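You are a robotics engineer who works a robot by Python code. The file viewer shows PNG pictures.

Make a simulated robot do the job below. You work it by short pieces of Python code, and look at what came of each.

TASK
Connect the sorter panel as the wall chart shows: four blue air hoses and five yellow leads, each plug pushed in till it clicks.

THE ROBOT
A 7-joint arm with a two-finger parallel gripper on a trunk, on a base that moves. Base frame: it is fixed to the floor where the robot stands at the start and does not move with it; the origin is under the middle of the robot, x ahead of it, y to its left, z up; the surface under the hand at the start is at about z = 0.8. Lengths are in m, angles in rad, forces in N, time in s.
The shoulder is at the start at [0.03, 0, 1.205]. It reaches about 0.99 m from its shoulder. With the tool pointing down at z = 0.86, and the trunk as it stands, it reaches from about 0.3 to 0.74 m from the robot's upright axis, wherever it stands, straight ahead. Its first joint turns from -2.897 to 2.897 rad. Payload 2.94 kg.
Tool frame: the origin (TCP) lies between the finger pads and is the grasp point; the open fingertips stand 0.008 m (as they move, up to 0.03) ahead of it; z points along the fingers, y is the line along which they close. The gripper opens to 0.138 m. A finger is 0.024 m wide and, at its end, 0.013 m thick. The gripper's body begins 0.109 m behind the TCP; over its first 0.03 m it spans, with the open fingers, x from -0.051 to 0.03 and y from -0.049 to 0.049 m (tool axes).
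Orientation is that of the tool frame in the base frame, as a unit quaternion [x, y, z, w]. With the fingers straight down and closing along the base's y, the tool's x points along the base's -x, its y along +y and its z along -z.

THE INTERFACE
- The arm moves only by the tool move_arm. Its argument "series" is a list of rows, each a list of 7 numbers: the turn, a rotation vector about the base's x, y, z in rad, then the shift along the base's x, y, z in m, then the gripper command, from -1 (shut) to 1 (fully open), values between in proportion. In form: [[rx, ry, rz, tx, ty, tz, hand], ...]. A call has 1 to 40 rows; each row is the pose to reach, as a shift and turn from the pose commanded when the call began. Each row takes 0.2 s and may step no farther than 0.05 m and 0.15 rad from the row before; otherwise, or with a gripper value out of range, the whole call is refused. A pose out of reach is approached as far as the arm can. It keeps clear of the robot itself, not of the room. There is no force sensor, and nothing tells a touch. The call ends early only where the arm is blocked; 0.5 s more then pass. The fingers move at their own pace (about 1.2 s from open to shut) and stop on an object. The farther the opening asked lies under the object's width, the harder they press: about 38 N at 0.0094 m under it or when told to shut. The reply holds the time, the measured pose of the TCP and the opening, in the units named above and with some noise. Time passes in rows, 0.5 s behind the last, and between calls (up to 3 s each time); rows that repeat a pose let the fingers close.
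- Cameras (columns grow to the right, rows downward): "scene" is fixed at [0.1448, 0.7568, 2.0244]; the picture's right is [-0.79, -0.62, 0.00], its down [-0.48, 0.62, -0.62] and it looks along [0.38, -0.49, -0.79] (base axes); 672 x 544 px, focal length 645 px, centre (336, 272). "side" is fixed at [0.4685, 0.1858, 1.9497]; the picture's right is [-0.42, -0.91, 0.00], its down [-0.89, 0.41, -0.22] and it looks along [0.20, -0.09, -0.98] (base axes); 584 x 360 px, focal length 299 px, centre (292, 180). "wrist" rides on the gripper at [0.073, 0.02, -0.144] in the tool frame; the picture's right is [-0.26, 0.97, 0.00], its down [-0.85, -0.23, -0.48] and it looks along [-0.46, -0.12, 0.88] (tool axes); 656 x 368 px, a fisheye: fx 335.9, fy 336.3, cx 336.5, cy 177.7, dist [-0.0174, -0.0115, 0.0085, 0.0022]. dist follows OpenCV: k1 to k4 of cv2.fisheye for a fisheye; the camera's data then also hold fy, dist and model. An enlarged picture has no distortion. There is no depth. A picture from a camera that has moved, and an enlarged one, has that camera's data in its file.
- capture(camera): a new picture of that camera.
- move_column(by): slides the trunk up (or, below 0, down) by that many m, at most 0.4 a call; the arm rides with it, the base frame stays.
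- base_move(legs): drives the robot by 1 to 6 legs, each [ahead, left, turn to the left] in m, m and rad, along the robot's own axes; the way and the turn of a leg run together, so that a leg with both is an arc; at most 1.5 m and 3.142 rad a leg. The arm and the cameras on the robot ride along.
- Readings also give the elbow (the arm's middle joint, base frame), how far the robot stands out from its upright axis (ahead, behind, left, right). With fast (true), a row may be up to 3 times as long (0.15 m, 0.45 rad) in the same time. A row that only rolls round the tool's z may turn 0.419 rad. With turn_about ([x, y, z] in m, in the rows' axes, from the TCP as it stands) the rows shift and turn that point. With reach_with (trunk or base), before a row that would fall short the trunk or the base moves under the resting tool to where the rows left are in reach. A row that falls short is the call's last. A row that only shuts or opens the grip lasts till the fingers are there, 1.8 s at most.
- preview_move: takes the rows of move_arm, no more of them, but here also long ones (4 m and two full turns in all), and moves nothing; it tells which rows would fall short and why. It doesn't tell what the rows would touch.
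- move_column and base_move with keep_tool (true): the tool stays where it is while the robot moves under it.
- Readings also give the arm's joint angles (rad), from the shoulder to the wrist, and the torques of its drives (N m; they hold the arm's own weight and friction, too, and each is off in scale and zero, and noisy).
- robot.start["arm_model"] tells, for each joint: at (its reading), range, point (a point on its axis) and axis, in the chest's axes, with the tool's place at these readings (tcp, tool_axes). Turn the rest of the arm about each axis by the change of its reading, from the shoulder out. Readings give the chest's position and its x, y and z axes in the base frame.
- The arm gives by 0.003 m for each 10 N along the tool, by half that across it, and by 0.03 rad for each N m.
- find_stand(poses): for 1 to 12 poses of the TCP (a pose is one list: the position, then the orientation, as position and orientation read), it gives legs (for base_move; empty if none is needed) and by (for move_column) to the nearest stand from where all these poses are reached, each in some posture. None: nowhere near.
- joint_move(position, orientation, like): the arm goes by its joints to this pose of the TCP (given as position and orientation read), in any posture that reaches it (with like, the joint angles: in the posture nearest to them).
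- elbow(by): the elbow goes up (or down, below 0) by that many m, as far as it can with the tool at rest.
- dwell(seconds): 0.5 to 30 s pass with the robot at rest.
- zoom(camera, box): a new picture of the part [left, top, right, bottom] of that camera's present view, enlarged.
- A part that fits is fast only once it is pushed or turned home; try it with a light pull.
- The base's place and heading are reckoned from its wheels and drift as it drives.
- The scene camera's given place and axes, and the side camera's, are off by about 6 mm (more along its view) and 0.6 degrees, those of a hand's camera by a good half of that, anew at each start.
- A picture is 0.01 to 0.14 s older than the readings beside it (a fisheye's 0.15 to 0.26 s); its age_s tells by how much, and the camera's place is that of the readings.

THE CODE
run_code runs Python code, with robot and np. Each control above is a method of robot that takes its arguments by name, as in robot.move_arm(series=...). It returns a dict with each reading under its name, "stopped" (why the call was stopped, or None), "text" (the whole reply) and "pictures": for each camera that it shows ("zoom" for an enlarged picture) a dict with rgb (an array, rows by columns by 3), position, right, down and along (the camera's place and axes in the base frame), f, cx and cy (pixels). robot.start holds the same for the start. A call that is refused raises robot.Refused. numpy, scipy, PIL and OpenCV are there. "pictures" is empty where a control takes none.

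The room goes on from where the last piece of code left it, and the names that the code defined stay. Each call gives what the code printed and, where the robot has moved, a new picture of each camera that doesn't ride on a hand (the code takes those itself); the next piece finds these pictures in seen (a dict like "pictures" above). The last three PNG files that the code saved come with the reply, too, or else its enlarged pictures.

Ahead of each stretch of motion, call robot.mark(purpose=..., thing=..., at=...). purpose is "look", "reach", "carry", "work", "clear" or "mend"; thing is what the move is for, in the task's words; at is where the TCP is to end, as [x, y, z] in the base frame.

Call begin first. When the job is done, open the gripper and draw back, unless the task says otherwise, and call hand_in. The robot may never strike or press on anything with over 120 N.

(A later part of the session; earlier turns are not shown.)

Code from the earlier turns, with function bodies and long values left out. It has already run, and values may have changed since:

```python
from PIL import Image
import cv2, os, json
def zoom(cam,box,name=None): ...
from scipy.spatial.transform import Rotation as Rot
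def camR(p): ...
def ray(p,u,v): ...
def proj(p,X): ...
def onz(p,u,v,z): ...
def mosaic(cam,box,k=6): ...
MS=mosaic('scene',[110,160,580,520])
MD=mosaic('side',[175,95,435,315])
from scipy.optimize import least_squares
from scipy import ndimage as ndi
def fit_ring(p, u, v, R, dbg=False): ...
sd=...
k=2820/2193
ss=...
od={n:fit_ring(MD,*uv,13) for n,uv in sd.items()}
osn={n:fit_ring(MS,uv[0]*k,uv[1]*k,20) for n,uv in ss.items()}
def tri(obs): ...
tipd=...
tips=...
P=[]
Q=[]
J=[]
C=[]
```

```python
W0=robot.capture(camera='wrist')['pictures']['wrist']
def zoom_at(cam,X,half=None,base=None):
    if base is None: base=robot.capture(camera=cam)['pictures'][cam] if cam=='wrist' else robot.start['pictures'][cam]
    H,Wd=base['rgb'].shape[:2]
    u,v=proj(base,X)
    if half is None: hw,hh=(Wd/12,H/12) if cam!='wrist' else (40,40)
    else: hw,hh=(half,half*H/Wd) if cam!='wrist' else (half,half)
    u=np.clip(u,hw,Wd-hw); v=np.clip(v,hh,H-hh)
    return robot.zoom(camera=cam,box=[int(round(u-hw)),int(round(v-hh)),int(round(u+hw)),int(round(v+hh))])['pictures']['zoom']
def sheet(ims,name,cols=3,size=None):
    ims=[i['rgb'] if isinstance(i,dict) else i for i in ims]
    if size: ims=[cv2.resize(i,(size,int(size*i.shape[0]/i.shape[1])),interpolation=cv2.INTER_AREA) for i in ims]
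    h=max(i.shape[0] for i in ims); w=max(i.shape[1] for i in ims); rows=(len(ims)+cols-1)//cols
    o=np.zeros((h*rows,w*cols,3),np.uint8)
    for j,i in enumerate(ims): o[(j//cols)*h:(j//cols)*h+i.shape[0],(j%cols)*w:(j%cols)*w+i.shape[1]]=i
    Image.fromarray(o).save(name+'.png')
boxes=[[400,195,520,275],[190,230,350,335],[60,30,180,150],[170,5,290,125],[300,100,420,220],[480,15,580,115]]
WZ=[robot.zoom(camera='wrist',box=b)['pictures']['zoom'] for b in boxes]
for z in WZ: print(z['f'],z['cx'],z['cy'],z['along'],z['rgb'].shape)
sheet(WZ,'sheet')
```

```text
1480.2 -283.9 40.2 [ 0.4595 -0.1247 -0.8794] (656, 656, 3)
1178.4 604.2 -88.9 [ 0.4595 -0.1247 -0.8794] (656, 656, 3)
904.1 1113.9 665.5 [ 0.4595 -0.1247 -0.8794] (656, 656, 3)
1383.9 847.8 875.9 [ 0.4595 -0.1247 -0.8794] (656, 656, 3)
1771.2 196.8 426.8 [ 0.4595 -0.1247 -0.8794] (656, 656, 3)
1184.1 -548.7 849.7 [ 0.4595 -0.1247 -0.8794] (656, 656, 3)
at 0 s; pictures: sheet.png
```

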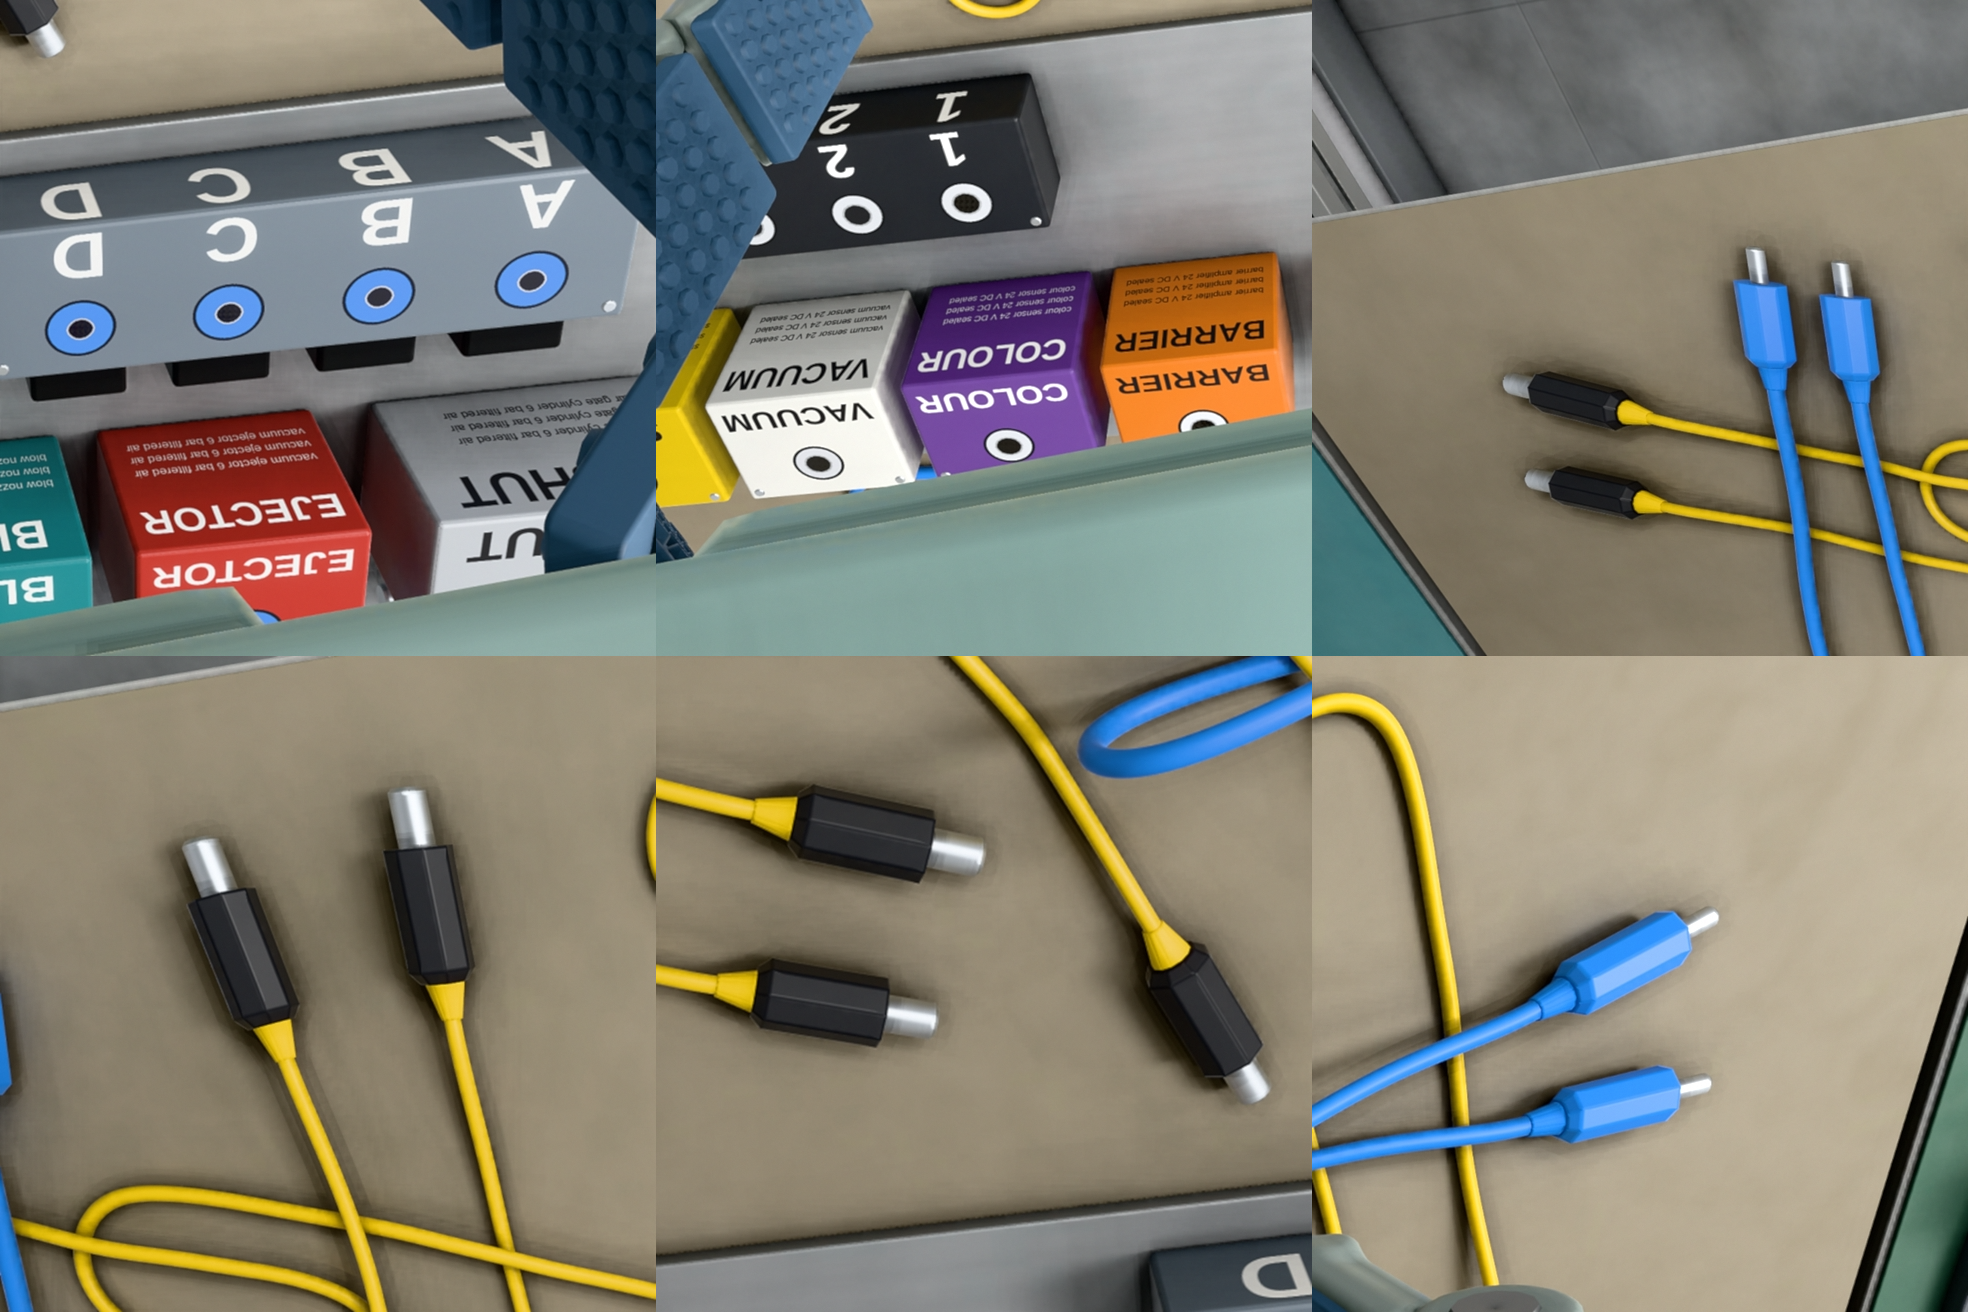

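```python
def lite(p): return {a:b for a,b in p.items() if a!='rgb'}
OBS=[]  # (cam, shot, picture, uv, name, sigma_px)
for n in od: OBS.append(('side',0,lite(MD),od[n][0],n,0.4))
for n in osn: OBS.append(('scene',0,lite(MS),osn[n][0],n,0.4))
for n in tipd:
    OBS.append(('side',0,lite(MD),np.array(tipd[n],float),n,1.5)); OBS.append(('scene',0,lite(MS),np.array(tips[n])*k,n,2.5))
for n,uv in dict(A=(532,280),B=(379,296),C=(229,312),D=(80,328)).items():
    OBS.append(('wrist',0,lite(WZ[0]),fit_ring(WZ[0],*uv,24)[0],n,0.6))
for n,uv in dict(n1=(966-656,203),n2=(857-656,215),VACUUM=(818-656,463),COLOUR=(1009-656,446)).items():
    OBS.append(('wrist',0,lite(WZ[1]),fit_ring(WZ[1],*uv,18)[0],n,0.6))
for n,(j,u,v) in dict(H4a=(2,1841,265),H4b=(2,1755,251),Y5a=(2,1530,479),Y5b=(2,1508,383),Y4b=(3,200,843),Y4a=(3,406,792),Y3a=(4,936,1019),Y3b=(4,983,857),Y2b=(4,1255,1094),H3a=(5,1707,1083),H3b=(5,1714,915)).items():
    OBS.append(('wrist',0,lite(WZ[j]),np.array([u-656*(j%3),v-656*(j//3)],float),n,3.))
OBS.append(('scene',0,lite(MS),np.array([1628,1075])*k,'Y4a',2.5))
# plate screws and device corner screws
for n,a,b in [('scr1',(102,505),(237,985)),('scr2',(173,800),(506,1276))]:
    OBS.append(('side',0,lite(MD),np.array(a,float),n,1.)); OBS.append(('scene',0,lite(MS),np.array(b)*k,n,1.5))
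FAR='OPEN SHUT EJECTOR BLOW BARRIER COLOUR VACUUM STOP LAMP'.split(); NA=list('ABCD'); NB=['n1','n2','n3','n4','n5']
def corr(p,c):
    # c: shift(3), turn(3), both in the camera's axes
    q=dict(p); R=camR(p); q['position']=np.asarray(p['position'])+c[:3]@R
    R2=(R.T@Rot.from_rotvec(c[3:6]).as_matrix()).T
    q['right'],q['down'],q['along']=R2; return q
def BA0():
    names=sorted({o[4] for o in OBS})
    X0={}
    for n in names:
        ob=[(o[2],o[3]) for o in OBS if o[4]==n]
        X0[n]=tri(ob)[0] if len(ob)>1 else onz(ob[0][0],*ob[0][1],0.80)
    def un(x): return dict(scene=x[:6],side=x[6:12],wrist=x[12:18]),dict(zip(names,x[18:].reshape(-1,3)))
    def res(x):
        c,X=un(x); r=[]
        for cam,sh,p,uv,n,s in OBS: r+=list((proj(corr(p,c[cam]),X[n])-uv)/s)
        for cam,f in (('scene',1),('side',1),('wrist',.55)): r+=list(c[cam]/(f*np.array([.004,.004,.007,.007,.007,.007])))
        for g,s in ((FAR,.0001),(NA,.0001),(NB,.0001),([n for n in names if n[0]=='Y'],.001),([n for n in names if n[0]=='H'],.001),(['scr1','scr2'],.0005)):
            z=np.array([X[n][2] for n in g]); r+=list((z-z.mean())/s)
        return np.array(r)
    s=least_squares(res,np.r_[np.zeros(18),np.concatenate([X0[n] for n in names])],x_scale=0.001)
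    cov=np.linalg.inv(s.jac.T@s.jac); print('cost',2*s.cost,len(s.fun)-len(s.x))
    return un(s.x),un(np.sqrt(np.diag(cov)))
(CAL,PT),(sc,sp)=BA0()
print(CAL,sc)
for n in PT: print(n,PT[n],sp[n])
for g in (FAR,NA,NB): print([round(np.linalg.norm(PT[a]-PT[b]),4) for a,b in zip(g,g[1:])])
```

```text
cost 19.072818873014388 106
{'scene': array([-0.0012,  0.001 , -0.0004,  0.0057,  0.001 , -0.0053]), 'side': array([-0.0001,  0.0008,  0.0004, -0.0012, -0.0032, -0.0004]), 'wrist': array([-0.0005,  0.0003, -0.0003, -0.0018,  0.0001,  0.0012])} {'scene': array([0.0028, 0.0025, 0.0055, 0.0018, 0.0022, 0.0026]), 'side': array([0.0026, 0.0031, 0.0041, 0.003 , 0.0023, 0.0029]), 'wrist': array([0.0019, 0.002 , 0.0034, 0.0024, 0.002 , 0.0026])}
A [0.6915 0.3437 0.8304] [0.0034 0.0023 0.0047]
B [0.6858 0.3    0.8304] [0.0034 0.0023 0.0047]
BARRIER [0.7645 0.0506 0.8557] [0.0038 0.0027 0.0046]
BLOW [0.7786 0.1599 0.8557] [0.0038 0.0024 0.0046]
C [0.6801 0.2563 0.8304] [0.0033 0.0023 0.0047]
COLOUR [ 0.7539 -0.0308  0.8557] [0.0038 0.003  0.0046]
D [0.6745 0.2127 0.8304] [0.0033 0.0023 0.0047]
EJECTOR [0.7895 0.2442 0.8557] [0.0038 0.0024 0.0046]
H1a [0.9244 0.1854 0.8025] [0.0048 0.0028 0.005 ]
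H1b [0.884  0.1895 0.8026] [0.0046 0.0027 0.005 ]
H2a [0.9181 0.0741 0.8025] [0.0048 0.003  0.005 ]
H2b [0.8786 0.0831 0.8027] [0.0046 0.0029 0.005 ]
H3a [0.4994 0.4435 0.803 ] [0.0028 0.0025 0.0049]
H3b [0.4512 0.441  0.8027] [0.0027 0.0024 0.0049]
H4a [ 0.3376 -0.0414  0.8027] [0.0027 0.0029 0.0049]
H4b [ 0.3248 -0.0703  0.8026] [0.0027 0.0031 0.0049]
LAMP [ 0.7223 -0.275   0.8557] [0.0039 0.0041 0.0046]
OPEN [0.8102 0.404  0.8557] [0.0039 0.0026 0.0046]
SHUT [0.8009 0.3326 0.8557] [0.0039 0.0024 0.0046]
STOP [ 0.7329 -0.1936  0.8557] [0.0039 0.0037 0.0046]
VACUUM [ 0.7434 -0.1122  0.8557] [0.0038 0.0033 0.0046]
Y1a [0.6126 0.3922 0.8011] [0.0032 0.0024 0.005 ]
Y1b [0.6189 0.3527 0.8008] [0.0032 0.0024 0.005 ]
Y2a [0.5546 0.2882 0.8007] [0.003  0.0023 0.005 ]
Y2b [0.5942 0.2225 0.8011] [0.0031 0.0022 0.0049]
Y3a [0.5542 0.152  0.8013] [0.003  0.0023 0.0049]
Y3b [0.5169 0.1722 0.8014] [0.0029 0.0022 0.0049]
Y4a [0.3417 0.079  0.8012] [0.0026 0.0025 0.005 ]
Y4b [0.3385 0.0259 0.8012] [0.0026 0.0026 0.0049]
Y5a [ 0.3767 -0.2174  0.801 ] [0.0029 0.0038 0.0049]
Y5b [ 0.3408 -0.1974  0.801 ] [0.0029 0.0037 0.0049]
n1 [ 0.6454 -0.0117  0.8305] [0.0033 0.0028 0.0047]
n2 [ 0.6398 -0.0554  0.8305] [0.0033 0.003  0.0047]
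n3 [ 0.6341 -0.0991  0.8305] [0.0034 0.0032 0.0047]
n4 [ 0.6285 -0.1427  0.8305] [0.0034 0.0034 0.0047]
n5 [ 0.6229 -0.1864  0.8305] [0.0034 0.0036 0.0047]
scr1 [0.8702 0.4385 0.8032] [0.0044 0.0028 0.005 ]
scr2 [0.6716 0.4642 0.8032] [0.0034 0.0026 0.005 ]
[np.float64(0.072), np.float64(0.0891), np.float64(0.0851), np.float64(0.1101), np.float64(0.0821), np.float64(0.0821), np.float64(0.0821), np.float64(0.0821)]
[np.float64(0.0441), np.float64(0.044), np.float64(0.0441)]
[np.float64(0.044), np.float64(0.044), np.float64(0.044), np.float64(0.044)]
at 0 s; pictures: none, as the robot has not moved
```

```python
cMD=corr(MD,CAL['side']); cMS=corr(MS,CAL['scene'])
def T2(a,b): return tri([(cMD,np.array(a,float)),(cMS,np.array(b)*k)])
for n,a,b in [('lamp top',(1196,152),(1340,77)),('silencer',(396,420),(592,693)),('nozzle',(521,372),(724,567)),('tab far left',(20,343),(35,868)),('tab far right',(1172,12),(1228,45)),('tab near right',(1525,896),(2135,662)),('plate nl',(163,827),(507,1320)),('plate fl',(83,491),(202,985)),('chart bl',(110,197),(150,527)),('H3 loop',(671,886),(1200,1052))]:
    print(n,*T2(a,b))
print('near left',onz(cMD,245,1312,0.793))
# plug sizes from the wrist view
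def wz(j,u,v,z): return onz(corr(WZ[j],CAL['wrist']),u-656*(j%3),v-656*(j//3),z)
def d(a,b): return round(np.linalg.norm(a-b)*1000,1)
z=0.8012
print('Y pin w',d(wz(3,390,815,z),wz(3,429,813,z)),'body w',d(wz(3,392,900,z),wz(3,461,897,z)))
ax=[wz(3,407,790,z),wz(3,418,850,z),wz(3,440,966,z),wz(3,445,982,z),wz(3,454,1020,z)]
print([d(ax[0],a) for a in ax])
ax=[wz(4,938,1019,z),wz(4,884,1012,z),wz(4,770,993,z),wz(4,754,991,z),wz(4,717,984,z)]
print([d(ax[0],a) for a in ax], d(wz(4,830,968,z),wz(4,823,1038,z)),d(wz(4,912,998,z),wz(4,908,1034,z)))
z=0.8027
ax=[wz(2,1841,264,z),wz(2,1845,298,z),wz(2,1853,372,z),wz(2,1855,382,z),wz(2,1859,403,z)]
print([d(ax[0],a) for a in ax], d(wz(2,1823,335,z),wz(2,1875,335,z)),d(wz(2,1833,280,z),wz(2,1852,280,z)))
ax=[wz(5,1710,1083,z),wz(5,1675,1091,z),wz(5,1572,1114,z),wz(5,1560,1117,z),wz(5,1530,1126,z)]
print([d(ax[0],a) for a in ax])
def ortho(p,x0,x1,y0,y1,z,res=0.001):
    xs=np.arange(x1,x0,-res); ys=np.arange(y1,y0,-res); Yg,Xg=np.meshgrid(ys,xs)
    uv=proj(p,np.stack([Xg,Yg,np.full_like(Xg,z)],-1)).astype(np.float32)
    im=cv2.remap(p['rgb'],uv[...,0],uv[...,1],cv2.INTER_LINEAR).copy()
    for x in np.arange(np.ceil(x0*10)/10,x1,.1):
        r=int((x1-x)/res); cv2.line(im,(0,r),(im.shape[1],r),(255,255,255),1); cv2.putText(im,'%.1f'%x,(2,r-2),0,.5,(255,0,0),1)
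    for y in np.arange(np.ceil(y0*10)/10,y1,.1):
        c=int((y1-y)/res); cv2.line(im,(c,0),(c,im.shape[0]),(255,255,255),1); cv2.putText(im,'%.1f'%y,(c+2,14),0,.5,(255,0,0),1)
    return im
Image.fromarray(ortho(cMD,0.2,1.05,-0.42,0.6,0.80,0.0008)).save('o.png')
```

```text
lamp top [ 0.762  -0.2826  0.9065] [np.float64(0.00011543951203286799), np.float64(0.00011543951203278541)]
silencer [0.8271 0.2389 0.8529] [np.float64(0.0001992914113739174), np.float64(0.0001992914113740849)]
nozzle [0.8162 0.1551 0.8747] [np.float64(0.0001243555773746657), np.float64(0.00012435557737447097)]
tab far left [1.0021 0.452  0.7912] [np.float64(0.0006829394800030172), np.float64(0.0006829394800032734)]
tab far right [ 0.8929 -0.3674  0.7948] [np.float64(0.0010257880219199233), np.float64(0.0010257880219199439)]
tab near right [ 0.2641 -0.2858  0.7923] [np.float64(2.5459772536150524e-05), np.float64(2.5459772536241854e-05)]
plate nl [0.6593 0.4772 0.7981] [np.float64(0.00013706670363869346), np.float64(0.00013706670363862266)]
plate fl [0.8856 0.4475 0.7989] [np.float64(1.8122908408947804e-06), np.float64(1.8122908410248243e-06)]
chart bl [0.9963 0.3374 0.9446] [np.float64(0.0005361321173157703), np.float64(0.0005361321173158254)]
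H3 loop [0.4932 0.2004 0.8252] [np.float64(0.0012165840720364271), np.float64(0.0012165840720363666)]
near left [0.371  0.5358 0.793 ]
Y pin w 9.5 body w 17.3
[np.float64(0.0), np.float64(13.0), np.float64(39.6), np.float64(43.5), np.float64(52.7)]
[np.float64(0.0), np.float64(13.0), np.float64(40.5), np.float64(44.3), np.float64(53.2)] 18.6 9.6
[np.float64(0.0), np.float64(12.3), np.float64(40.7), np.float64(44.6), np.float64(53.0)] 20.6 7.3
[np.float64(0.0), np.float64(10.1), np.float64(40.0), np.float64(43.5), np.float64(52.3)]
at 0 s; pictures: o.png
```

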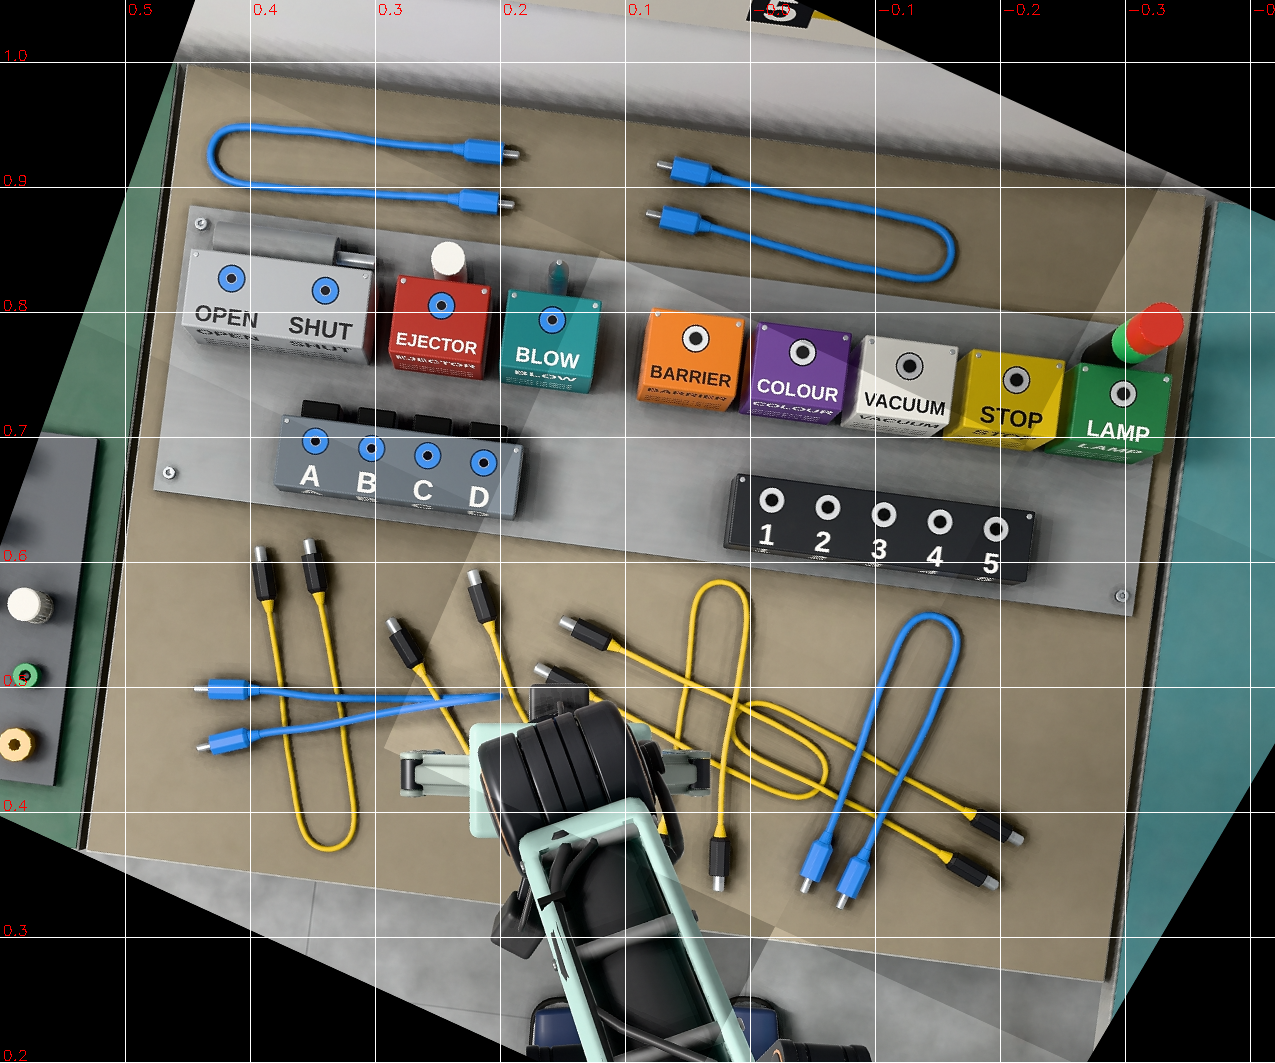

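```python
AM=robot.start['arm_model']; Q0=np.array(AM['at']); QL=np.array(AM['range']); AX=np.array(AM['axis']); AX/=np.linalg.norm(AX,axis=1)[:,None]; AP=np.array(AM['point'])
def fk(q,full=False):
    R=np.eye(3);t=np.zeros(3);pts=[];axs=[]
    for i in range(7):
        pts.append(R@AP[i]+t); axs.append(R@AX[i])
        Ri=Rot.from_rotvec(AX[i]*(q[i]-Q0[i])).as_matrix(); t=R@(AP[i]-Ri@AP[i])+t; R=R@Ri
    p=R@np.array(AM['tcp'])+t; Rt=R@np.array(AM['tool_axes']).T
    return (p,Rt,np.array(pts),np.array(axs)) if full else (p,Rt)
ET=PT['OPEN']-PT['LAMP']; ES=ET/np.linalg.norm(ET); ES[2]=0; ET=np.cross(ES,[0,0,1.]); UP=np.array([0,0,1.]); print(ES,ET,np.degrees(np.arctan2(ET[1],ET[0])))
def graspR(n,al,roll=0,s=1):
    n=np.array(n,float); n/=np.linalg.norm(n); u=UP-n*n[2]; u/=np.linalg.norm(u); u=Rot.from_rotvec(n*roll).apply(u)
    z=np.cos(al)*n-np.sin(al)*u; x=s*(np.sin(al)*n+np.cos(al)*u)
    return np.array([x,np.cross(z,x),z]).T
def pose7(p,R): return list(map(float,np.r_[p,Rot.from_matrix(R).as_quat()]))
for nm,P,n in [('H1b',[.886,.222,.803],-ES),('H1a',[.928,.218,.803],-ES),('H2b',[.873,.05,.803],ES),('H2a',[.912,.041,.803],ES)]:
    R=graspR(n,np.radians(45)); r=robot.find_stand(poses=[pose7(np.array(P)-0.02*R[:,2],R)]); print(nm,r['text'])
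a=zoom('scene',[470,230,672,544],'a'); b=zoom('side',[270,250,430,360],'b')
c=zoom('wrist',[20,0,260,110],'c')
```

```text
[0.1283 0.9917 0.    ] [ 0.9917 -0.1283  0.    ] -7.372083249517185
H1b legs: [[0.375, 0.15, 0.0], [0.0, 0.0, 0.262]]
by: -0.4
H1a legs: [[0.375, 0.15, 0.0], [0.0, 0.0, 0.262]]
by: -0.4
H2b legs: [[0.375, 0.075, 0.0], [0.0, 0.0, 0.262]]
by: -0.4
H2a legs: [[0.375, 0.075, 0.0], [0.0, 0.0, 0.262]]
by: -0.4
at 0 s; pictures: scene, side, a.png, b.png, c.png
```

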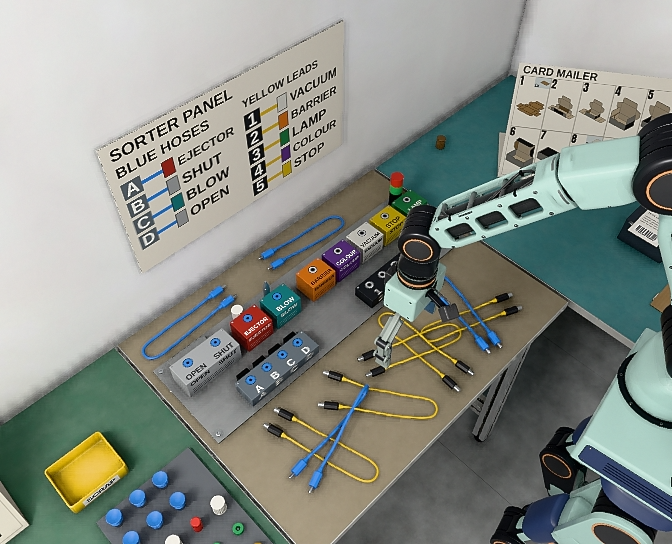

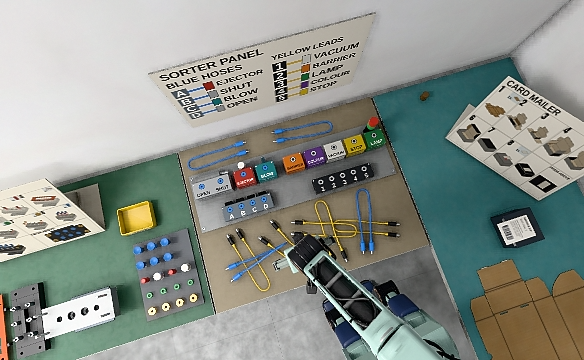

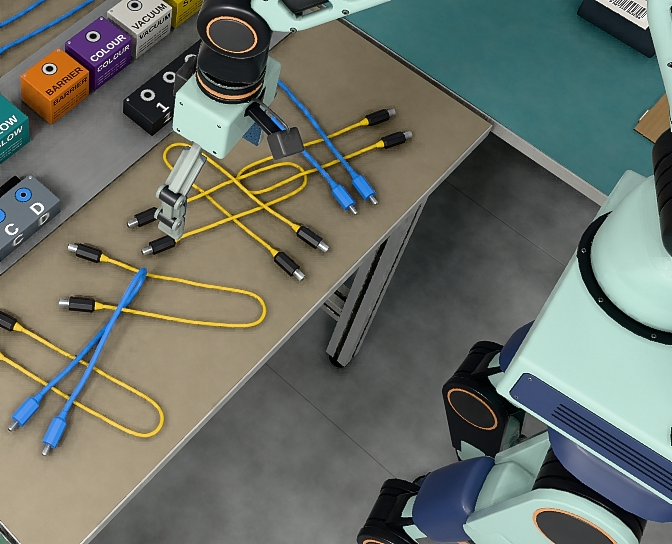

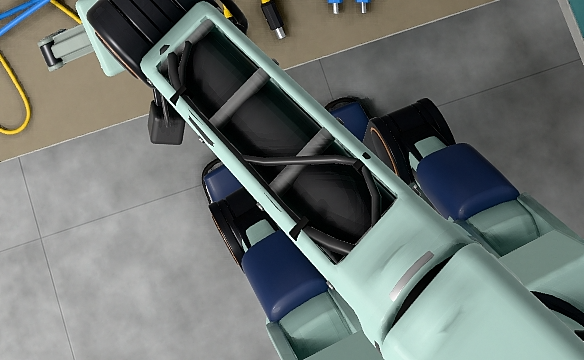

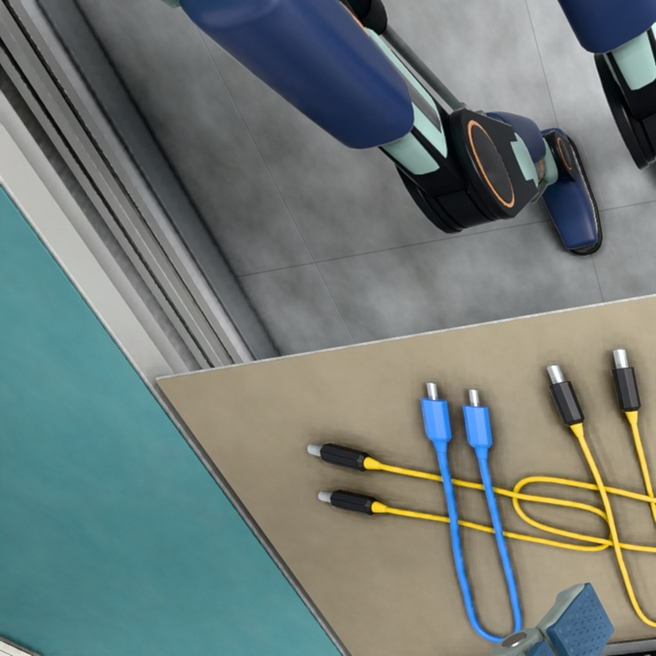

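```python
ca,cb,cc=corr(a,CAL['scene']),corr(b,CAL['side']),corr(c,CAL['wrist'])
print('knee R inner disc',tri([(ca,(472,408)),(cc,(490,163))]))
print('knee R',tri([(ca,(470,385)),(cb,(405,128)),(cc,(455,175))]))
print('thigh pad front',tri([(cb,(447,152)),(cc,(380,135))]))
print('foot tip',onz(cc,580,255,0.02),onz(cb,340,98,0.02))
for z in (0.95,1.0,1.05): print(z,'torso corners',onz(ca,495,367,z),onz(ca,628,172,z), 'ring',onz(ca,582,240,z))
for z in (0.7,0.75,0.8): print(z,'hip',onz(ca,580,535,z),onz(ca,525,430,z))
print('leg foot',onz(ca,340,362,0.0), 'leg top', onz(ca,405,215,0.72))
for z in (0.78,0.8): print('right table edge',onz(ca,492,122,z),onz(ca,600,190,z))
```

```text
knee R inner disc (array([ 0.094 , -0.0811,  0.4631]), [np.float64(0.000649627630225966), np.float64(0.0006496276302258511)])
knee R (array([ 0.1088, -0.1184,  0.4715]), [np.float64(0.011527021421337746), np.float64(0.009277649609806562), np.float64(0.013307666762721956)])
thigh pad front (array([ 0.089 , -0.1378,  0.5715]), [np.float64(0.0019317150297080404), np.float64(0.0019317150297080178)])
foot tip [ 0.104  -0.1405  0.02  ] [ 0.1067 -0.1328  0.02  ]
0.95 torso corners [0.1111 0.1272 0.95  ] [ 0.0952 -0.1878  0.95  ] ring [ 0.1009 -0.0692  0.95  ]
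1.0 torso corners [0.1127 0.1565 1.    ] [ 0.0975 -0.1437  1.    ] ring [ 0.1029 -0.0307  1.    ]
1.05 torso corners [0.1143 0.1859 1.05  ] [ 0.0998 -0.0997  1.05  ] ring [0.105  0.0078 1.05  ]
0.7 hip [-0.0624  0.1079  0.7   ] [0.0392 0.0324 0.7   ]
0.75 hip [-0.0546  0.1325  0.75  ] [0.0432 0.0598 0.75  ]
0.8 hip [-0.0467  0.157   0.8   ] [0.0472 0.0872 0.8   ]
leg foot [ 0.3199 -0.2556  0.    ] leg top [ 0.2959 -0.1343  0.72  ]
right table edge [ 0.2662 -0.301   0.78  ] [ 0.1055 -0.287   0.78  ]
right table edge [ 0.2643 -0.284   0.8   ] [ 0.1061 -0.2702  0.8   ]
at 0 s; pictures: none, as the robot has not moved
```

```python
def ts(X): X=np.asarray(X); return np.array([X[:2]@ET[:2],X[:2]@ES[:2]])
def fromts(t,s,z=0): return t*ET+s*ES+z*UP
HEAD=np.arctan2(ET[1],ET[0])
def Rz(a): return Rot.from_rotvec([0,0,a]).as_matrix()
def ik(p,R,q,chest,it=60,qn=None):
    cp,cR=chest; p=cR.T@(p-cp); R=cR.T@R; q=q.copy()
    for i in range(it):
        pp,RR,pts,axs=fk(q,True); e=np.r_[p-pp,0.3*Rot.from_matrix(R@RR.T).as_rotvec()]
        J=np.r_[np.cross(axs,pp-pts).T,0.3*axs.T]
        Ji=J.T@np.linalg.inv(J@J.T+1e-4*np.eye(6)); dq=Ji@e
        if qn is not None and i<it-15: dq+=(np.eye(7)-Ji@J)@((qn-q)*np.array([0,0,.1,0,0,0,0]))
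        m=np.abs(dq).max()
        if m>0.3: dq*=0.3/m
        q=np.clip(q+dq,QL[:,0],QL[:,1])
        if np.linalg.norm(e)<2e-5 and m<1e-3: break
    return q,np.linalg.norm(e)
p,R,pts,axs=fk(Q0,True)
print('upper',np.linalg.norm(pts[3]-pts[1]),'fore',np.linalg.norm(pts[5]-pts[3]),'w-tcp',np.linalg.norm(p-pts[5]))
for j4 in (0.035,0.2,0.4,0.6,0.8):
    q=Q0.copy(); q[3]=j4; pts=fk(q,True)[2]; print(j4,np.linalg.norm(pts[5]-pts[1]))
def chest_at(t,s,z=1.2045,h=HEAD): return fromts(t,s,z),Rz(h)
def seq_ik(poses,chest,q=Q0):
    out=[]; p0,R0=fk(q); p0=chest[1]@p0+chest[0]; R0=chest[1]@R0
    for p,R in poses:
        rv=Rot.from_matrix(R@R0.T).as_rotvec(); n=int(max(np.linalg.norm(rv)/0.2,np.linalg.norm(p-p0)/0.06))+1
        for a in np.linspace(0,1,n+1)[1:]: q,e=ik(p0+(p-p0)*a,Rot.from_rotvec(rv*a).as_matrix()@R0,q,chest,it=30,qn=np.zeros(7))
        out.append((q,e)); p0,R0=p,R
    return out
for nm,P,n,s in [('H1b',[.886,.222,.803],-ES,.32),('H1a',[.928,.218,.803],-ES,.32),('H2b',[.873,.05,.803],ES,0.1),('H2a',[.912,.041,.803],ES,0.1)]:
    for al in (40,45):
      for ro in (0,10):
        sg=np.sign(n@ES); R=graspR(n,np.radians(al),-sg*np.radians(ro))
        (q,e),=seq_ik([(np.array(P)-0.02*R[:,2],R)],chest_at(0.17,s)); print(nm,al,ro,q.round(2),round(e,4),ts(R[:,2]).round(2))
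# hand shape
print('box',T2((735,850),(1300,510)),'cam',T2((820,1165),(1582,710)))
```

```text
upper 0.36161063314012215 fore 0.35171279476299977 w-tcp 0.2720000183823523
0.035 0.7111229613272565
0.2 0.7133179289113585
0.4 0.7094755133019238
0.6 0.6985456512348854
0.8 0.6806376174199609
H1b 40 0 [-0.36  1.71 -0.03  0.33 -0.77  1.5  -1.  ] 0.0123 [-0.   -0.77]
H1b 40 10 [-0.38  1.58 -0.03  0.63 -0.86  1.32 -0.72] 0.0 [ 0.11 -0.77]
H1b 45 0 [-0.33  1.75 -0.02  0.19 -0.72  1.52 -1.08] 0.0003 [-0.   -0.71]
H1b 45 10 [-0.35  1.48 -0.03  0.79 -0.83  1.2  -0.71] 0.0 [ 0.12 -0.71]
H1a 40 0 [-0.33  1.84 -0.07  0.03 -0.71  1.6  -1.13] 0.0477 [-0.   -0.77]
H1a 40 10 [-0.35  1.85 -0.04  0.03 -0.81  1.51 -0.97] 0.0214 [ 0.11 -0.77]
H1a 45 0 [-0.31  1.76 -0.05  0.15 -0.67  1.51 -1.12] 0.0388 [-0.   -0.71]
H1a 45 10 [-0.33  1.81 -0.01  0.07 -0.78  1.45 -1.  ] 0.0081 [ 0.12 -0.71]
H2b 40 0 [0.24 1.72 0.02 0.32 0.83 1.44 1.06] 0.0 [0.   0.77]
H2b 40 10 [0.26 1.51 0.02 0.78 0.94 1.2  0.71] 0.0 [0.11 0.77]
H2b 45 0 [0.22 1.59 0.   0.54 0.79 1.32 1.03] 0.0 [0.   0.71]
H2b 45 10 [0.24 1.43 0.02 0.89 0.9  1.1  0.71] 0.0 [0.12 0.71]
H2a 40 0 [0.23 1.82 0.03 0.07 0.79 1.51 1.17] 0.0365 [0.   0.77]
H2a 40 10 [0.24 1.84 0.01 0.08 0.88 1.42 1.01] 0.0076 [0.11 0.77]
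H2a 45 0 [0.21 1.67 0.02 0.33 0.74 1.39 1.12] 0.0277 [0.   0.71]
H2a 45 10 [0.22 1.64 0.02 0.43 0.83 1.26 0.92] 0.0 [0.12 0.71]
box (array([0.4896, 0.1665, 1.1812]), [np.float64(0.0032169924102741863), np.float64(0.003216992410274035)]) cam (array([0.3617, 0.187 , 1.1927]), [np.float64(0.0016290596405773696), np.float64(0.0016290596405773693)])
at 0 s; pictures: none, as the robot has not moved
```

```python
LOG=[]
def show(r): print('t',r['t'],'pos',r['position'],'q',r['orientation'],'w',r['width'],'J',np.round(r['joint angles'],2),'base',r['robot x, y, heading'],'chest',r['chest position'],'stopped',r['stopped'])
D=fromts(0.18,0.31); leg=Rz(-HEAD/2)@D/np.sinc(HEAD/2/np.pi)
robot.mark(purpose='reach',thing='blue air hose behind the boxes (left)',at=list(map(float,D+Rz(HEAD)@np.array([0.44,0.161,1.036]))))
r=robot.base_move(legs=[[float(leg[0]),float(leg[1]),float(HEAD)]]); LAST=r; LOG.append(r)
print(r['text']); print(ts(np.array(r['chest position'])))
W1=robot.capture(camera='wrist')['pictures']['wrist']; print(lite(W1))
Image.fromarray(W1['rgb']).save('w.png')
```

```text
t: 7.4
position: [0.6565, 0.3703, 1.0339]
orientation: [0.059, 0.998, 0.0, -0.001]
width: 0.1381
joint angles: [-0.456, 0.38, -0.093, 1.962, 0.047, 0.801, 0.337]
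joint torques: [0.82, -13.24, -1.42, -5.69, 0.02, 0.1, -0.02]
elbow: [0.3889, 0.3098, 1.5256]
trunk travel left (down, up): [-0.425, 0.029]
robot x, y, heading: [0.2025, 0.2636, -0.121]
stands out: [0.49, 0.283, 0.283, 0.283]
chest position: [0.2016, 0.2613, 1.205]
chest axes: [[0.993, -0.1185, 0.0], [0.1185, 0.993, 0.0], [0.0, 0.0, 1.0]]
stopped in leg 1: the robot was blocked (the scanner: something stands in the base's way); the commanded pose is now the measured one
[0.1664 0.285 ]
{'position': array([0.5877, 0.3997, 1.1784]), 'right': array([0.3749, 0.9271, 0.0008]), 'down': array([ 0.816 , -0.3303,  0.4744]), 'along': array([ 0.44  , -0.1773, -0.8803]), 'f': 335.9, 'cx': 336.5, 'cy': 177.7, 'fy': 336.3, 'dist': array([-0.0174, -0.0115,  0.0085,  0.0022]), 'model': 'fisheye', 'age_s': 0.187}
at 7 s; pictures: scene, side, w.png
```

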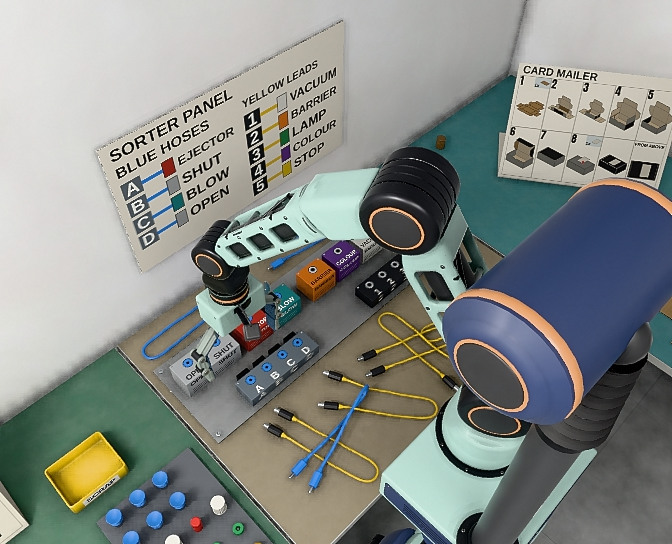

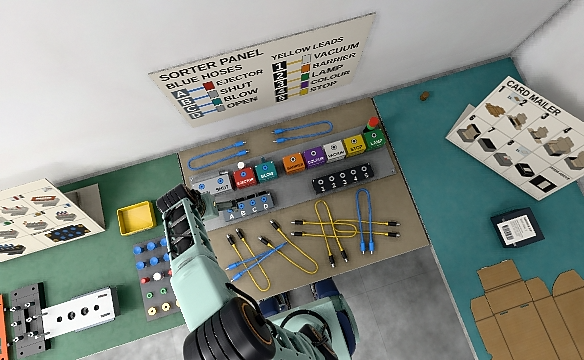

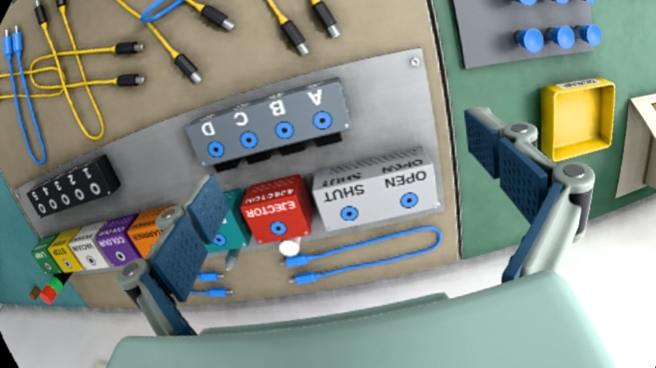

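```python
SOCK=FAR+NA+NB; BLUE=set(FAR[:4]+NA)
def wzoom(W,X,rad):
    """zoom of the wrist picture on X (W is the corrected picture); returns the nominal zoom picture"""
    u,v=proj(W,X); h=max(rad/np.linalg.norm(X-W['position'])*336,12)
    b=[int(max(0,u-h)),int(max(0,v-h)),int(min(656,u+h)),int(min(368,v+h))]
    return robot.zoom(camera='wrist',box=b)['pictures']['zoom']
def like(z,W):
    q=dict(z)
    for a in ('position','right','down','along'): q[a]=W[a]
    return q
def rect(p,X,half,res):
    g=np.arange(-half,half+res/2,res); A,B=np.meshgrid(g,g)
    P=X+A[...,None]*(-ES)+B[...,None]*(-ET); uv=proj(p,P).astype(np.float32)
    return cv2.remap(p['rgb'],uv[...,0],uv[...,1],cv2.INTER_LINEAR),g
def find_socket(p,n,search=0.004):
    """p: corrected zoom picture. Returns pixel of the socket centre, ring radius, quality"""
    res=0.0001; im,g=rect(p,PT[n],search+0.014,res); f=im.astype(np.float32).max(2)
    t=np.arange(-120,121)*res; rr=np.hypot(*np.meshgrid(t,t)); rh=0.0037 if n in BLUE else 0.0051
    tp=((rr>rh)&(rr<0.0098)).astype(np.float32); mk=(rr<0.0108).astype(np.float32)
    sc=cv2.matchTemplate(f,tp,cv2.TM_CCOEFF_NORMED,mask=mk); sc=np.nan_to_num(sc,posinf=0,neginf=0)
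    j,i=np.unravel_index(sc.argmax(),sc.shape); c=np.array([i+120.,j+120.]); 
    ang=np.linspace(0,2*np.pi,90,endpoint=False); dv=np.stack([np.cos(ang),np.sin(ang)],1)
    fs=cv2.GaussianBlur(f,(0,0),1.2); out=[]
    for (r0,r1,sg) in ((rh-0.001,rh+0.001,1),(0.009,0.0113,-1)):
        rs=np.arange(r0/res,r1/res,0.5); pr=ndi.map_coordinates(fs,[c[1]+np.outer(dv[:,1],rs),c[0]+np.outer(dv[:,0],rs)],order=1)
        gr=np.gradient(pr,axis=1)*sg; m=gr.max(1); w=np.maximum(gr-0.6*m[:,None],0); r=(w*rs).sum(1)/np.maximum(w.sum(1),1e-6)
        ok=m>0.4*np.percentile(m,75); A=np.c_[dv,np.ones(90)]; wt=ok*1.
        x=np.array([0,0,np.median(r[ok])])
        for it in range(8):
            e=r-A@x; wt=ok/(1+(e/1.0)**2)**2; x=np.linalg.lstsq(A*np.sqrt(wt)[:,None],r*np.sqrt(wt),rcond=None)[0]
        out.append((c+x[:2],x[2]*res,np.mean(ok&(np.abs(r-A@x)<2.0))))
    cc=out[1][0]*0.6+out[0][0]*0.4
    X=PT[n]+(g[0]+cc[0]*res)*(-ES)+(g[0]+cc[1]*res)*(-ET)
    return dict(uv=proj(p,X),X=X,score=float(sc.max()),ri=out[0][1],ro=out[1][1],qi=out[0][2],qo=out[1][2],dif=np.linalg.norm(out[0][0]-out[1][0])*res,im=im)
cW1=corr(W1,CAL['wrist']); F={}
for n in ['A','B','C','D','OPEN','SHUT','EJECTOR','n1','n2','n3','n5','COLOUR','VACUUM','STOP','LAMP']:
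    z=wzoom(cW1,PT[n],0.04); f=find_socket(like(z,cW1),n,0.015); F[n]=(z,f)
    print(n,(f['X']-PT[n])*1000,*['%s %.2f'%(a,f[a]*(1000 if a in('ri','ro','dif') else 1)) for a in ('score','ri','ro','qi','qo','dif')])
sheet([F[n][1]['im'] for n in F],'sheet',cols=5,size=200)
```

```text
A [ 0.0055 -2.398   0.    ] score 0.92 ri 3.51 ro 9.64 qi 1.00 qo 1.00 dif 0.19
B [-0.1023 -2.2258  0.    ] score 0.92 ri 3.50 ro 9.63 qi 1.00 qo 1.00 dif 0.10
C [-0.2196 -1.9461  0.    ] score 0.92 ri 3.51 ro 9.63 qi 1.00 qo 1.00 dif 0.10
D [-0.3385 -1.6059  0.    ] score 0.94 ri 3.50 ro 9.66 qi 1.00 qo 1.00 dif 0.19
OPEN [-0.5326 -3.2271  0.    ] score 0.84 ri 3.50 ro 9.44 qi 1.00 qo 1.00 dif 0.25
SHUT [-0.742  -2.7214  0.    ] score 0.82 ri 3.50 ro 9.40 qi 1.00 qo 1.00 dif 0.20
EJECTOR [-1.0151 -2.0584  0.    ] score 0.85 ri 3.49 ro 9.46 qi 1.00 qo 1.00 dif 0.24
n1 [-0.9419  0.0538  0.    ] score 0.93 ri 4.91 ro 9.63 qi 1.00 qo 1.00 dif 0.31
n2 [-0.9763  0.3961  0.    ] score 0.92 ri 4.93 ro 9.63 qi 1.00 qo 1.00 dif 0.35
n3 [-1.2212  0.7357  0.    ] score 0.91 ri 4.91 ro 9.60 qi 1.00 qo 1.00 dif 0.41
n5 [-1.4343  1.4281  0.    ] score 0.90 ri 4.91 ro 9.60 qi 1.00 qo 1.00 dif 0.52
COLOUR [-1.7992  0.2458  0.    ] score 0.84 ri 4.91 ro 9.43 qi 1.00 qo 1.00 dif 0.51
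VACUUM [-2.0072  1.0138  0.    ] score 0.77 ri 4.90 ro 9.44 qi 1.00 qo 1.00 dif 0.56
STOP [-2.3211  1.8782  0.    ] score 0.73 ri 4.92 ro 9.42 qi 1.00 qo 1.00 dif 0.67
LAMP [-2.331   2.6892  0.    ] score 0.83 ri 4.91 ro 9.44 qi 1.00 qo 1.00 dif 0.71
at 7 s; pictures: sheet.png
```

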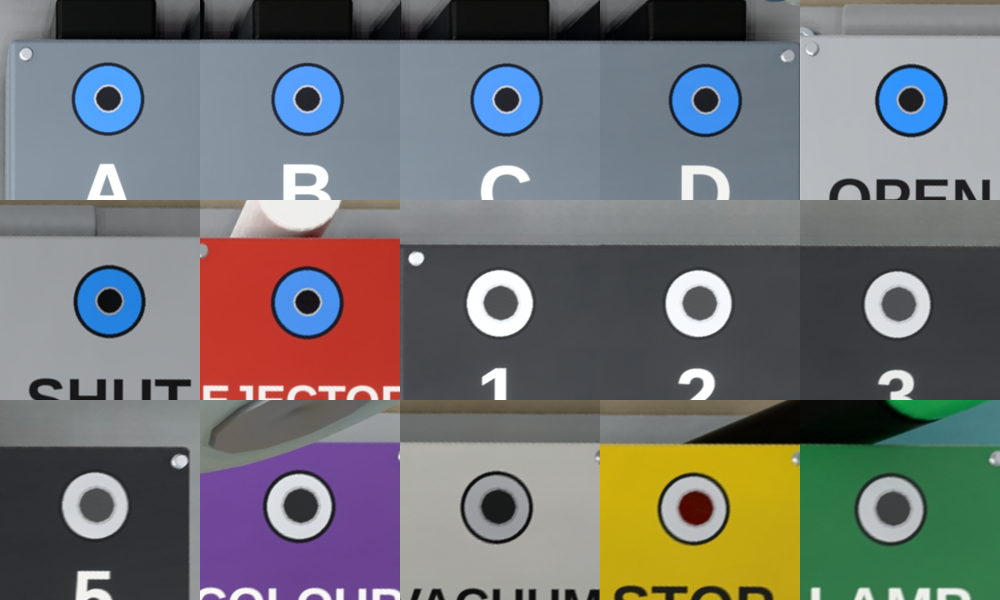

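```python
def find_socket(p,n,search=0.004):
    res=0.0001; im,g=rect(p,PT[n],search+0.014,res); f=im.astype(np.float32).max(2)
    t=np.arange(-120,121)*res; rr=np.hypot(*np.meshgrid(t,t)); rh=0.0035 if n in BLUE else 0.0049
    tp=((rr>rh)&(rr<0.0096)).astype(np.float32); mk=(rr<0.0104).astype(np.float32)
    sc=cv2.matchTemplate(f,tp,cv2.TM_CCOEFF_NORMED,mask=mk); sc=np.nan_to_num(sc,posinf=0,neginf=0)
    j,i=np.unravel_index(sc.argmax(),sc.shape); c=np.array([i+120.,j+120.]); 
    ang=np.linspace(0,2*np.pi,90,endpoint=False); dv=np.stack([np.cos(ang),np.sin(ang)],1)
    fs=cv2.GaussianBlur(f,(0,0),1.2); out=[]
    for (r0,r1,sg) in ((rh-0.001,rh+0.001,1),(0.0086,0.0104,-1)):
        rs=np.arange(r0/res,r1/res,0.5); pr=ndi.map_coordinates(fs,[c[1]+np.outer(dv[:,1],rs),c[0]+np.outer(dv[:,0],rs)],order=1)
        gr=np.gradient(pr,axis=1)*sg; m=gr.max(1); w=np.maximum(gr-0.6*m[:,None],0); r=(w*rs).sum(1)/np.maximum(w.sum(1),1e-6)
        ok=m>max(0.4*np.percentile(m,75),0.3); A=np.c_[dv,np.ones(90)]
        if ok.sum()<10: return dict(score=0,qi=0,qo=0,im=im,dif=1,ri=0,ro=0,X=PT[n],uv=None)
        x=np.array([0,0,np.median(r[ok])])
        for it in range(8):
            e=r-A@x; wt=ok/(1+(e/1.0)**2)**2; x=np.linalg.lstsq(A*np.sqrt(wt)[:,None],r*np.sqrt(wt),rcond=None)[0]
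        cc=c+x[:2]; X=PT[n]+(g[0]+cc[0]*res)*(-ES)+(g[0]+cc[1]*res)*(-ET)
        if sg<0: dd=X-p['position']; X=X+dd/abs(dd[2])*0.0003; X[2]=PT[n][2]
        out.append((X,x[2]*res,np.mean(ok&(np.abs(r-A@x)<2.0))))
    wi,wo=out[0][2]**4,out[1][2]**4
    X=(out[0][0]*wi+out[1][0]*wo)/(wi+wo+1e-9)
    return dict(uv=proj(p,X),X=X,score=float(sc.max()),ri=out[0][1],ro=out[1][1],qi=out[0][2],qo=out[1][2],dif=np.linalg.norm(out[0][0]-out[1][0]),im=im)
for n,(z,f) in F.items():
    f=find_socket(like(z,cW1),n,0.015); OBS.append(('wrist',1,lite(z),f['uv'],n,0.00008*z['f']/np.linalg.norm(PT[n]-z['position']))); print(n,round(f['dif']*1000,2),end='; ')
SHOT={0:0,1:1}  # shot -> stand
STANDP={0:np.zeros(3),1:np.array(LAST['chest position'])*[1,1,0]}
def standcorr(p,o,c):
    q=dict(p); R=Rz(o[2]); q['position']=c+R@(np.asarray(p['position'])-c)+np.array([o[0],o[1],0])
    for a in ('right','down','along'): q[a]=R@np.asarray(p[a])
    return q
def BA(verbose=True):
    global CAL,PT,STAND,NOISE
    names=sorted({o[4] for o in OBS}); shots=sorted(SHOT); stands=sorted(STANDP)
    groups={}
    for o in OBS: groups.setdefault((o[0],o[1]),[]).append(o)
    G=[]
    for (cam,sh),os_ in groups.items():
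        p=os_[0][2]; xy=np.array([[(o[3][0]-o[2]['cx'])/o[2]['f'],(o[3][1]-o[2]['cy'])/o[2]['f']] for o in os_])
        G.append((cam,sh,p,xy,[names.index(o[4]) for o in os_],np.array([o[5]/o[2]['f'] for o in os_])[:,None]))
    n1=18+6*len(shots); n2=n1+3*len(stands)
    def un(x): return dict(scene=x[:6],side=x[6:12],wrist=x[12:18]),dict(zip(shots,x[18:n1].reshape(-1,6))),dict(zip(stands,x[n1:n2].reshape(-1,3))),x[n2:].reshape(-1,3)
    gi=[([names.index(n) for n in g],s) for g,s in ((FAR,.00005),(NA+NB,.00005),([n for n in names if n[0]=='Y'],.001),([n for n in names if n[0]=='H'],.001),(['scr1','scr2'],.0005))]
    def res(x):
        c,nz,so,X=un(x); r=[]
        for cam,sh,p,xy,idx,s in G:
            q=corr(p,c[cam]) if cam!='wrist' else standcorr(corr(p,c[cam]+nz[sh]),so[SHOT[sh]],STANDP[SHOT[sh]])
            C=(X[idx]-q['position'])@camR(q).T; r.append(((C[:,:2]/C[:,2:]-xy)/s).ravel())
        for cam,f in (('scene',1),('side',1),('wrist',.55)): r.append(c[cam]/(f*np.array([.004,.004,.007,.007,.007,.007])))
        for sh in shots: r.append(nz[sh]/np.array([.0007]*3+[.002]*3))
        for st in stands: r.append(so[st]/(1e-5 if st==0 else 0.02))
        for g,s in gi: z=X[g,2]; r.append((z-z.mean())/s)
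        return np.concatenate(r)
    x0=np.r_[CAL['scene'],CAL['side'],CAL['wrist'],np.zeros(n2-18),np.concatenate([PT[n] for n in names])]
    s=least_squares(res,x0,x_scale=0.001); sd_=un(np.sqrt(np.diag(np.linalg.inv(s.jac.T@s.jac))))
    CAL,NOISE,STAND,X=un(s.x); PT.update(dict(zip(names,X)))
    if verbose:
        print('cost',round(2*s.cost,1),len(s.fun)-len(s.x)); print('wrist',CAL['wrist'],sd_[0]['wrist']); print('stand',STAND)
        for sh in shots: print(' noise',sh,NOISE[sh])
        print('A',PT['A'],sd_[3][names.index('A')],'OPEN',PT['OPEN'],'H1b',PT['H1b'])
        print([round(float(np.linalg.norm(PT[a]-PT[b])),4) for a,b in (('A','D'),('n1','n5'),('BARRIER','LAMP'),('OPEN','SHUT'))])
BA()
z1=robot.zoom(camera='wrist',box=[270,225,350,305])['pictures']['zoom']; Image.fromarray(z1['rgb']).save('a.png')
```

```text
A 0.1; B 0.08; C 0.08; D 0.01; OPEN 0.08; SHUT 0.01; EJECTOR 0.01; n1 0.05; n2 0.04; n3 0.03; n5 0.03; COLOUR 0.08; VACUUM 0.06; STOP 0.11; LAMP 0.09; cost 23.0 136
wrist [-0.0007  0.0002 -0.0007 -0.0013 -0.0004  0.0007] [0.0019 0.002  0.0034 0.0023 0.002  0.0027]
stand {0: array([-0., -0., -0.]), 1: array([-0.0008,  0.0016,  0.003 ])}
 noise 0 [-0.0001 -0.0002  0.0005  0.0008  0.0002  0.0004]
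 noise 1 [ 0.      0.0003 -0.0005 -0.0012 -0.0003 -0.0002]
A [0.6908 0.3435 0.8296] [0.0034 0.0024 0.0047] OPEN [0.8096 0.4038 0.8547] H1b [0.8832 0.1893 0.8019]
[0.1322, 0.1763, 0.3286, 0.072]
at 7 s; pictures: a.png
```

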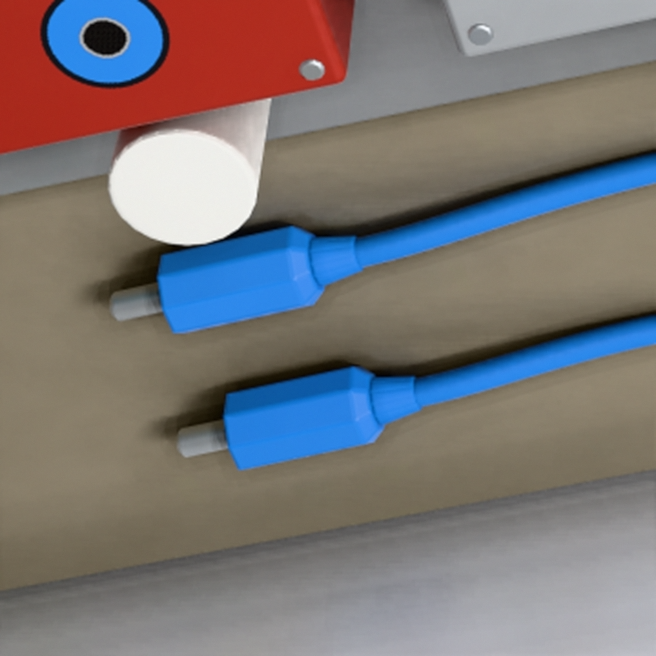

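```python
def wcal(p,sh=None,st=None):
    if sh is not None: return standcorr(corr(p,CAL['wrist']+NOISE[sh]),STAND[SHOT[sh]],STANDP[SHOT[sh]])
    return standcorr(corr(p,CAL['wrist']),STAND[st],STANDP[st])
cW1=wcal(W1,1); PZ={}
for n,X in dict(Y1b=[.594,.350,.8],Y2b=[.57,.216,.8],H1b=[.886,.214,.802]).items():
    PZ[n]=wzoom(cW1,np.array(X),0.036)
PZ['H3b']=zoom_at('scene',np.array([.456,.417,.802]),half=24); PZ['Y1a']=zoom_at('scene',np.array([.588,.389,.8]),half=24); PZ['H3a']=zoom_at('side',np.array([.498,.417,.802]),half=18)
def enh(im,g=0.5): return (255*(im/255.)**g).astype(np.uint8)
sheet([enh(PZ[n]['rgb'],0.55 if n[0]=='Y' else 1.3) for n in PZ],'sheet')
print([(n,PZ[n]['f']) for n in PZ])
```

```text
[('Y1b', 2447.2), ('Y2b', 2447.2), ('H1b', 2447.2), ('H3b', 8995.1), ('Y1a', 8995.1), ('H3a', 4789.8)]
at 7 s; pictures: none, as the robot has not moved
```

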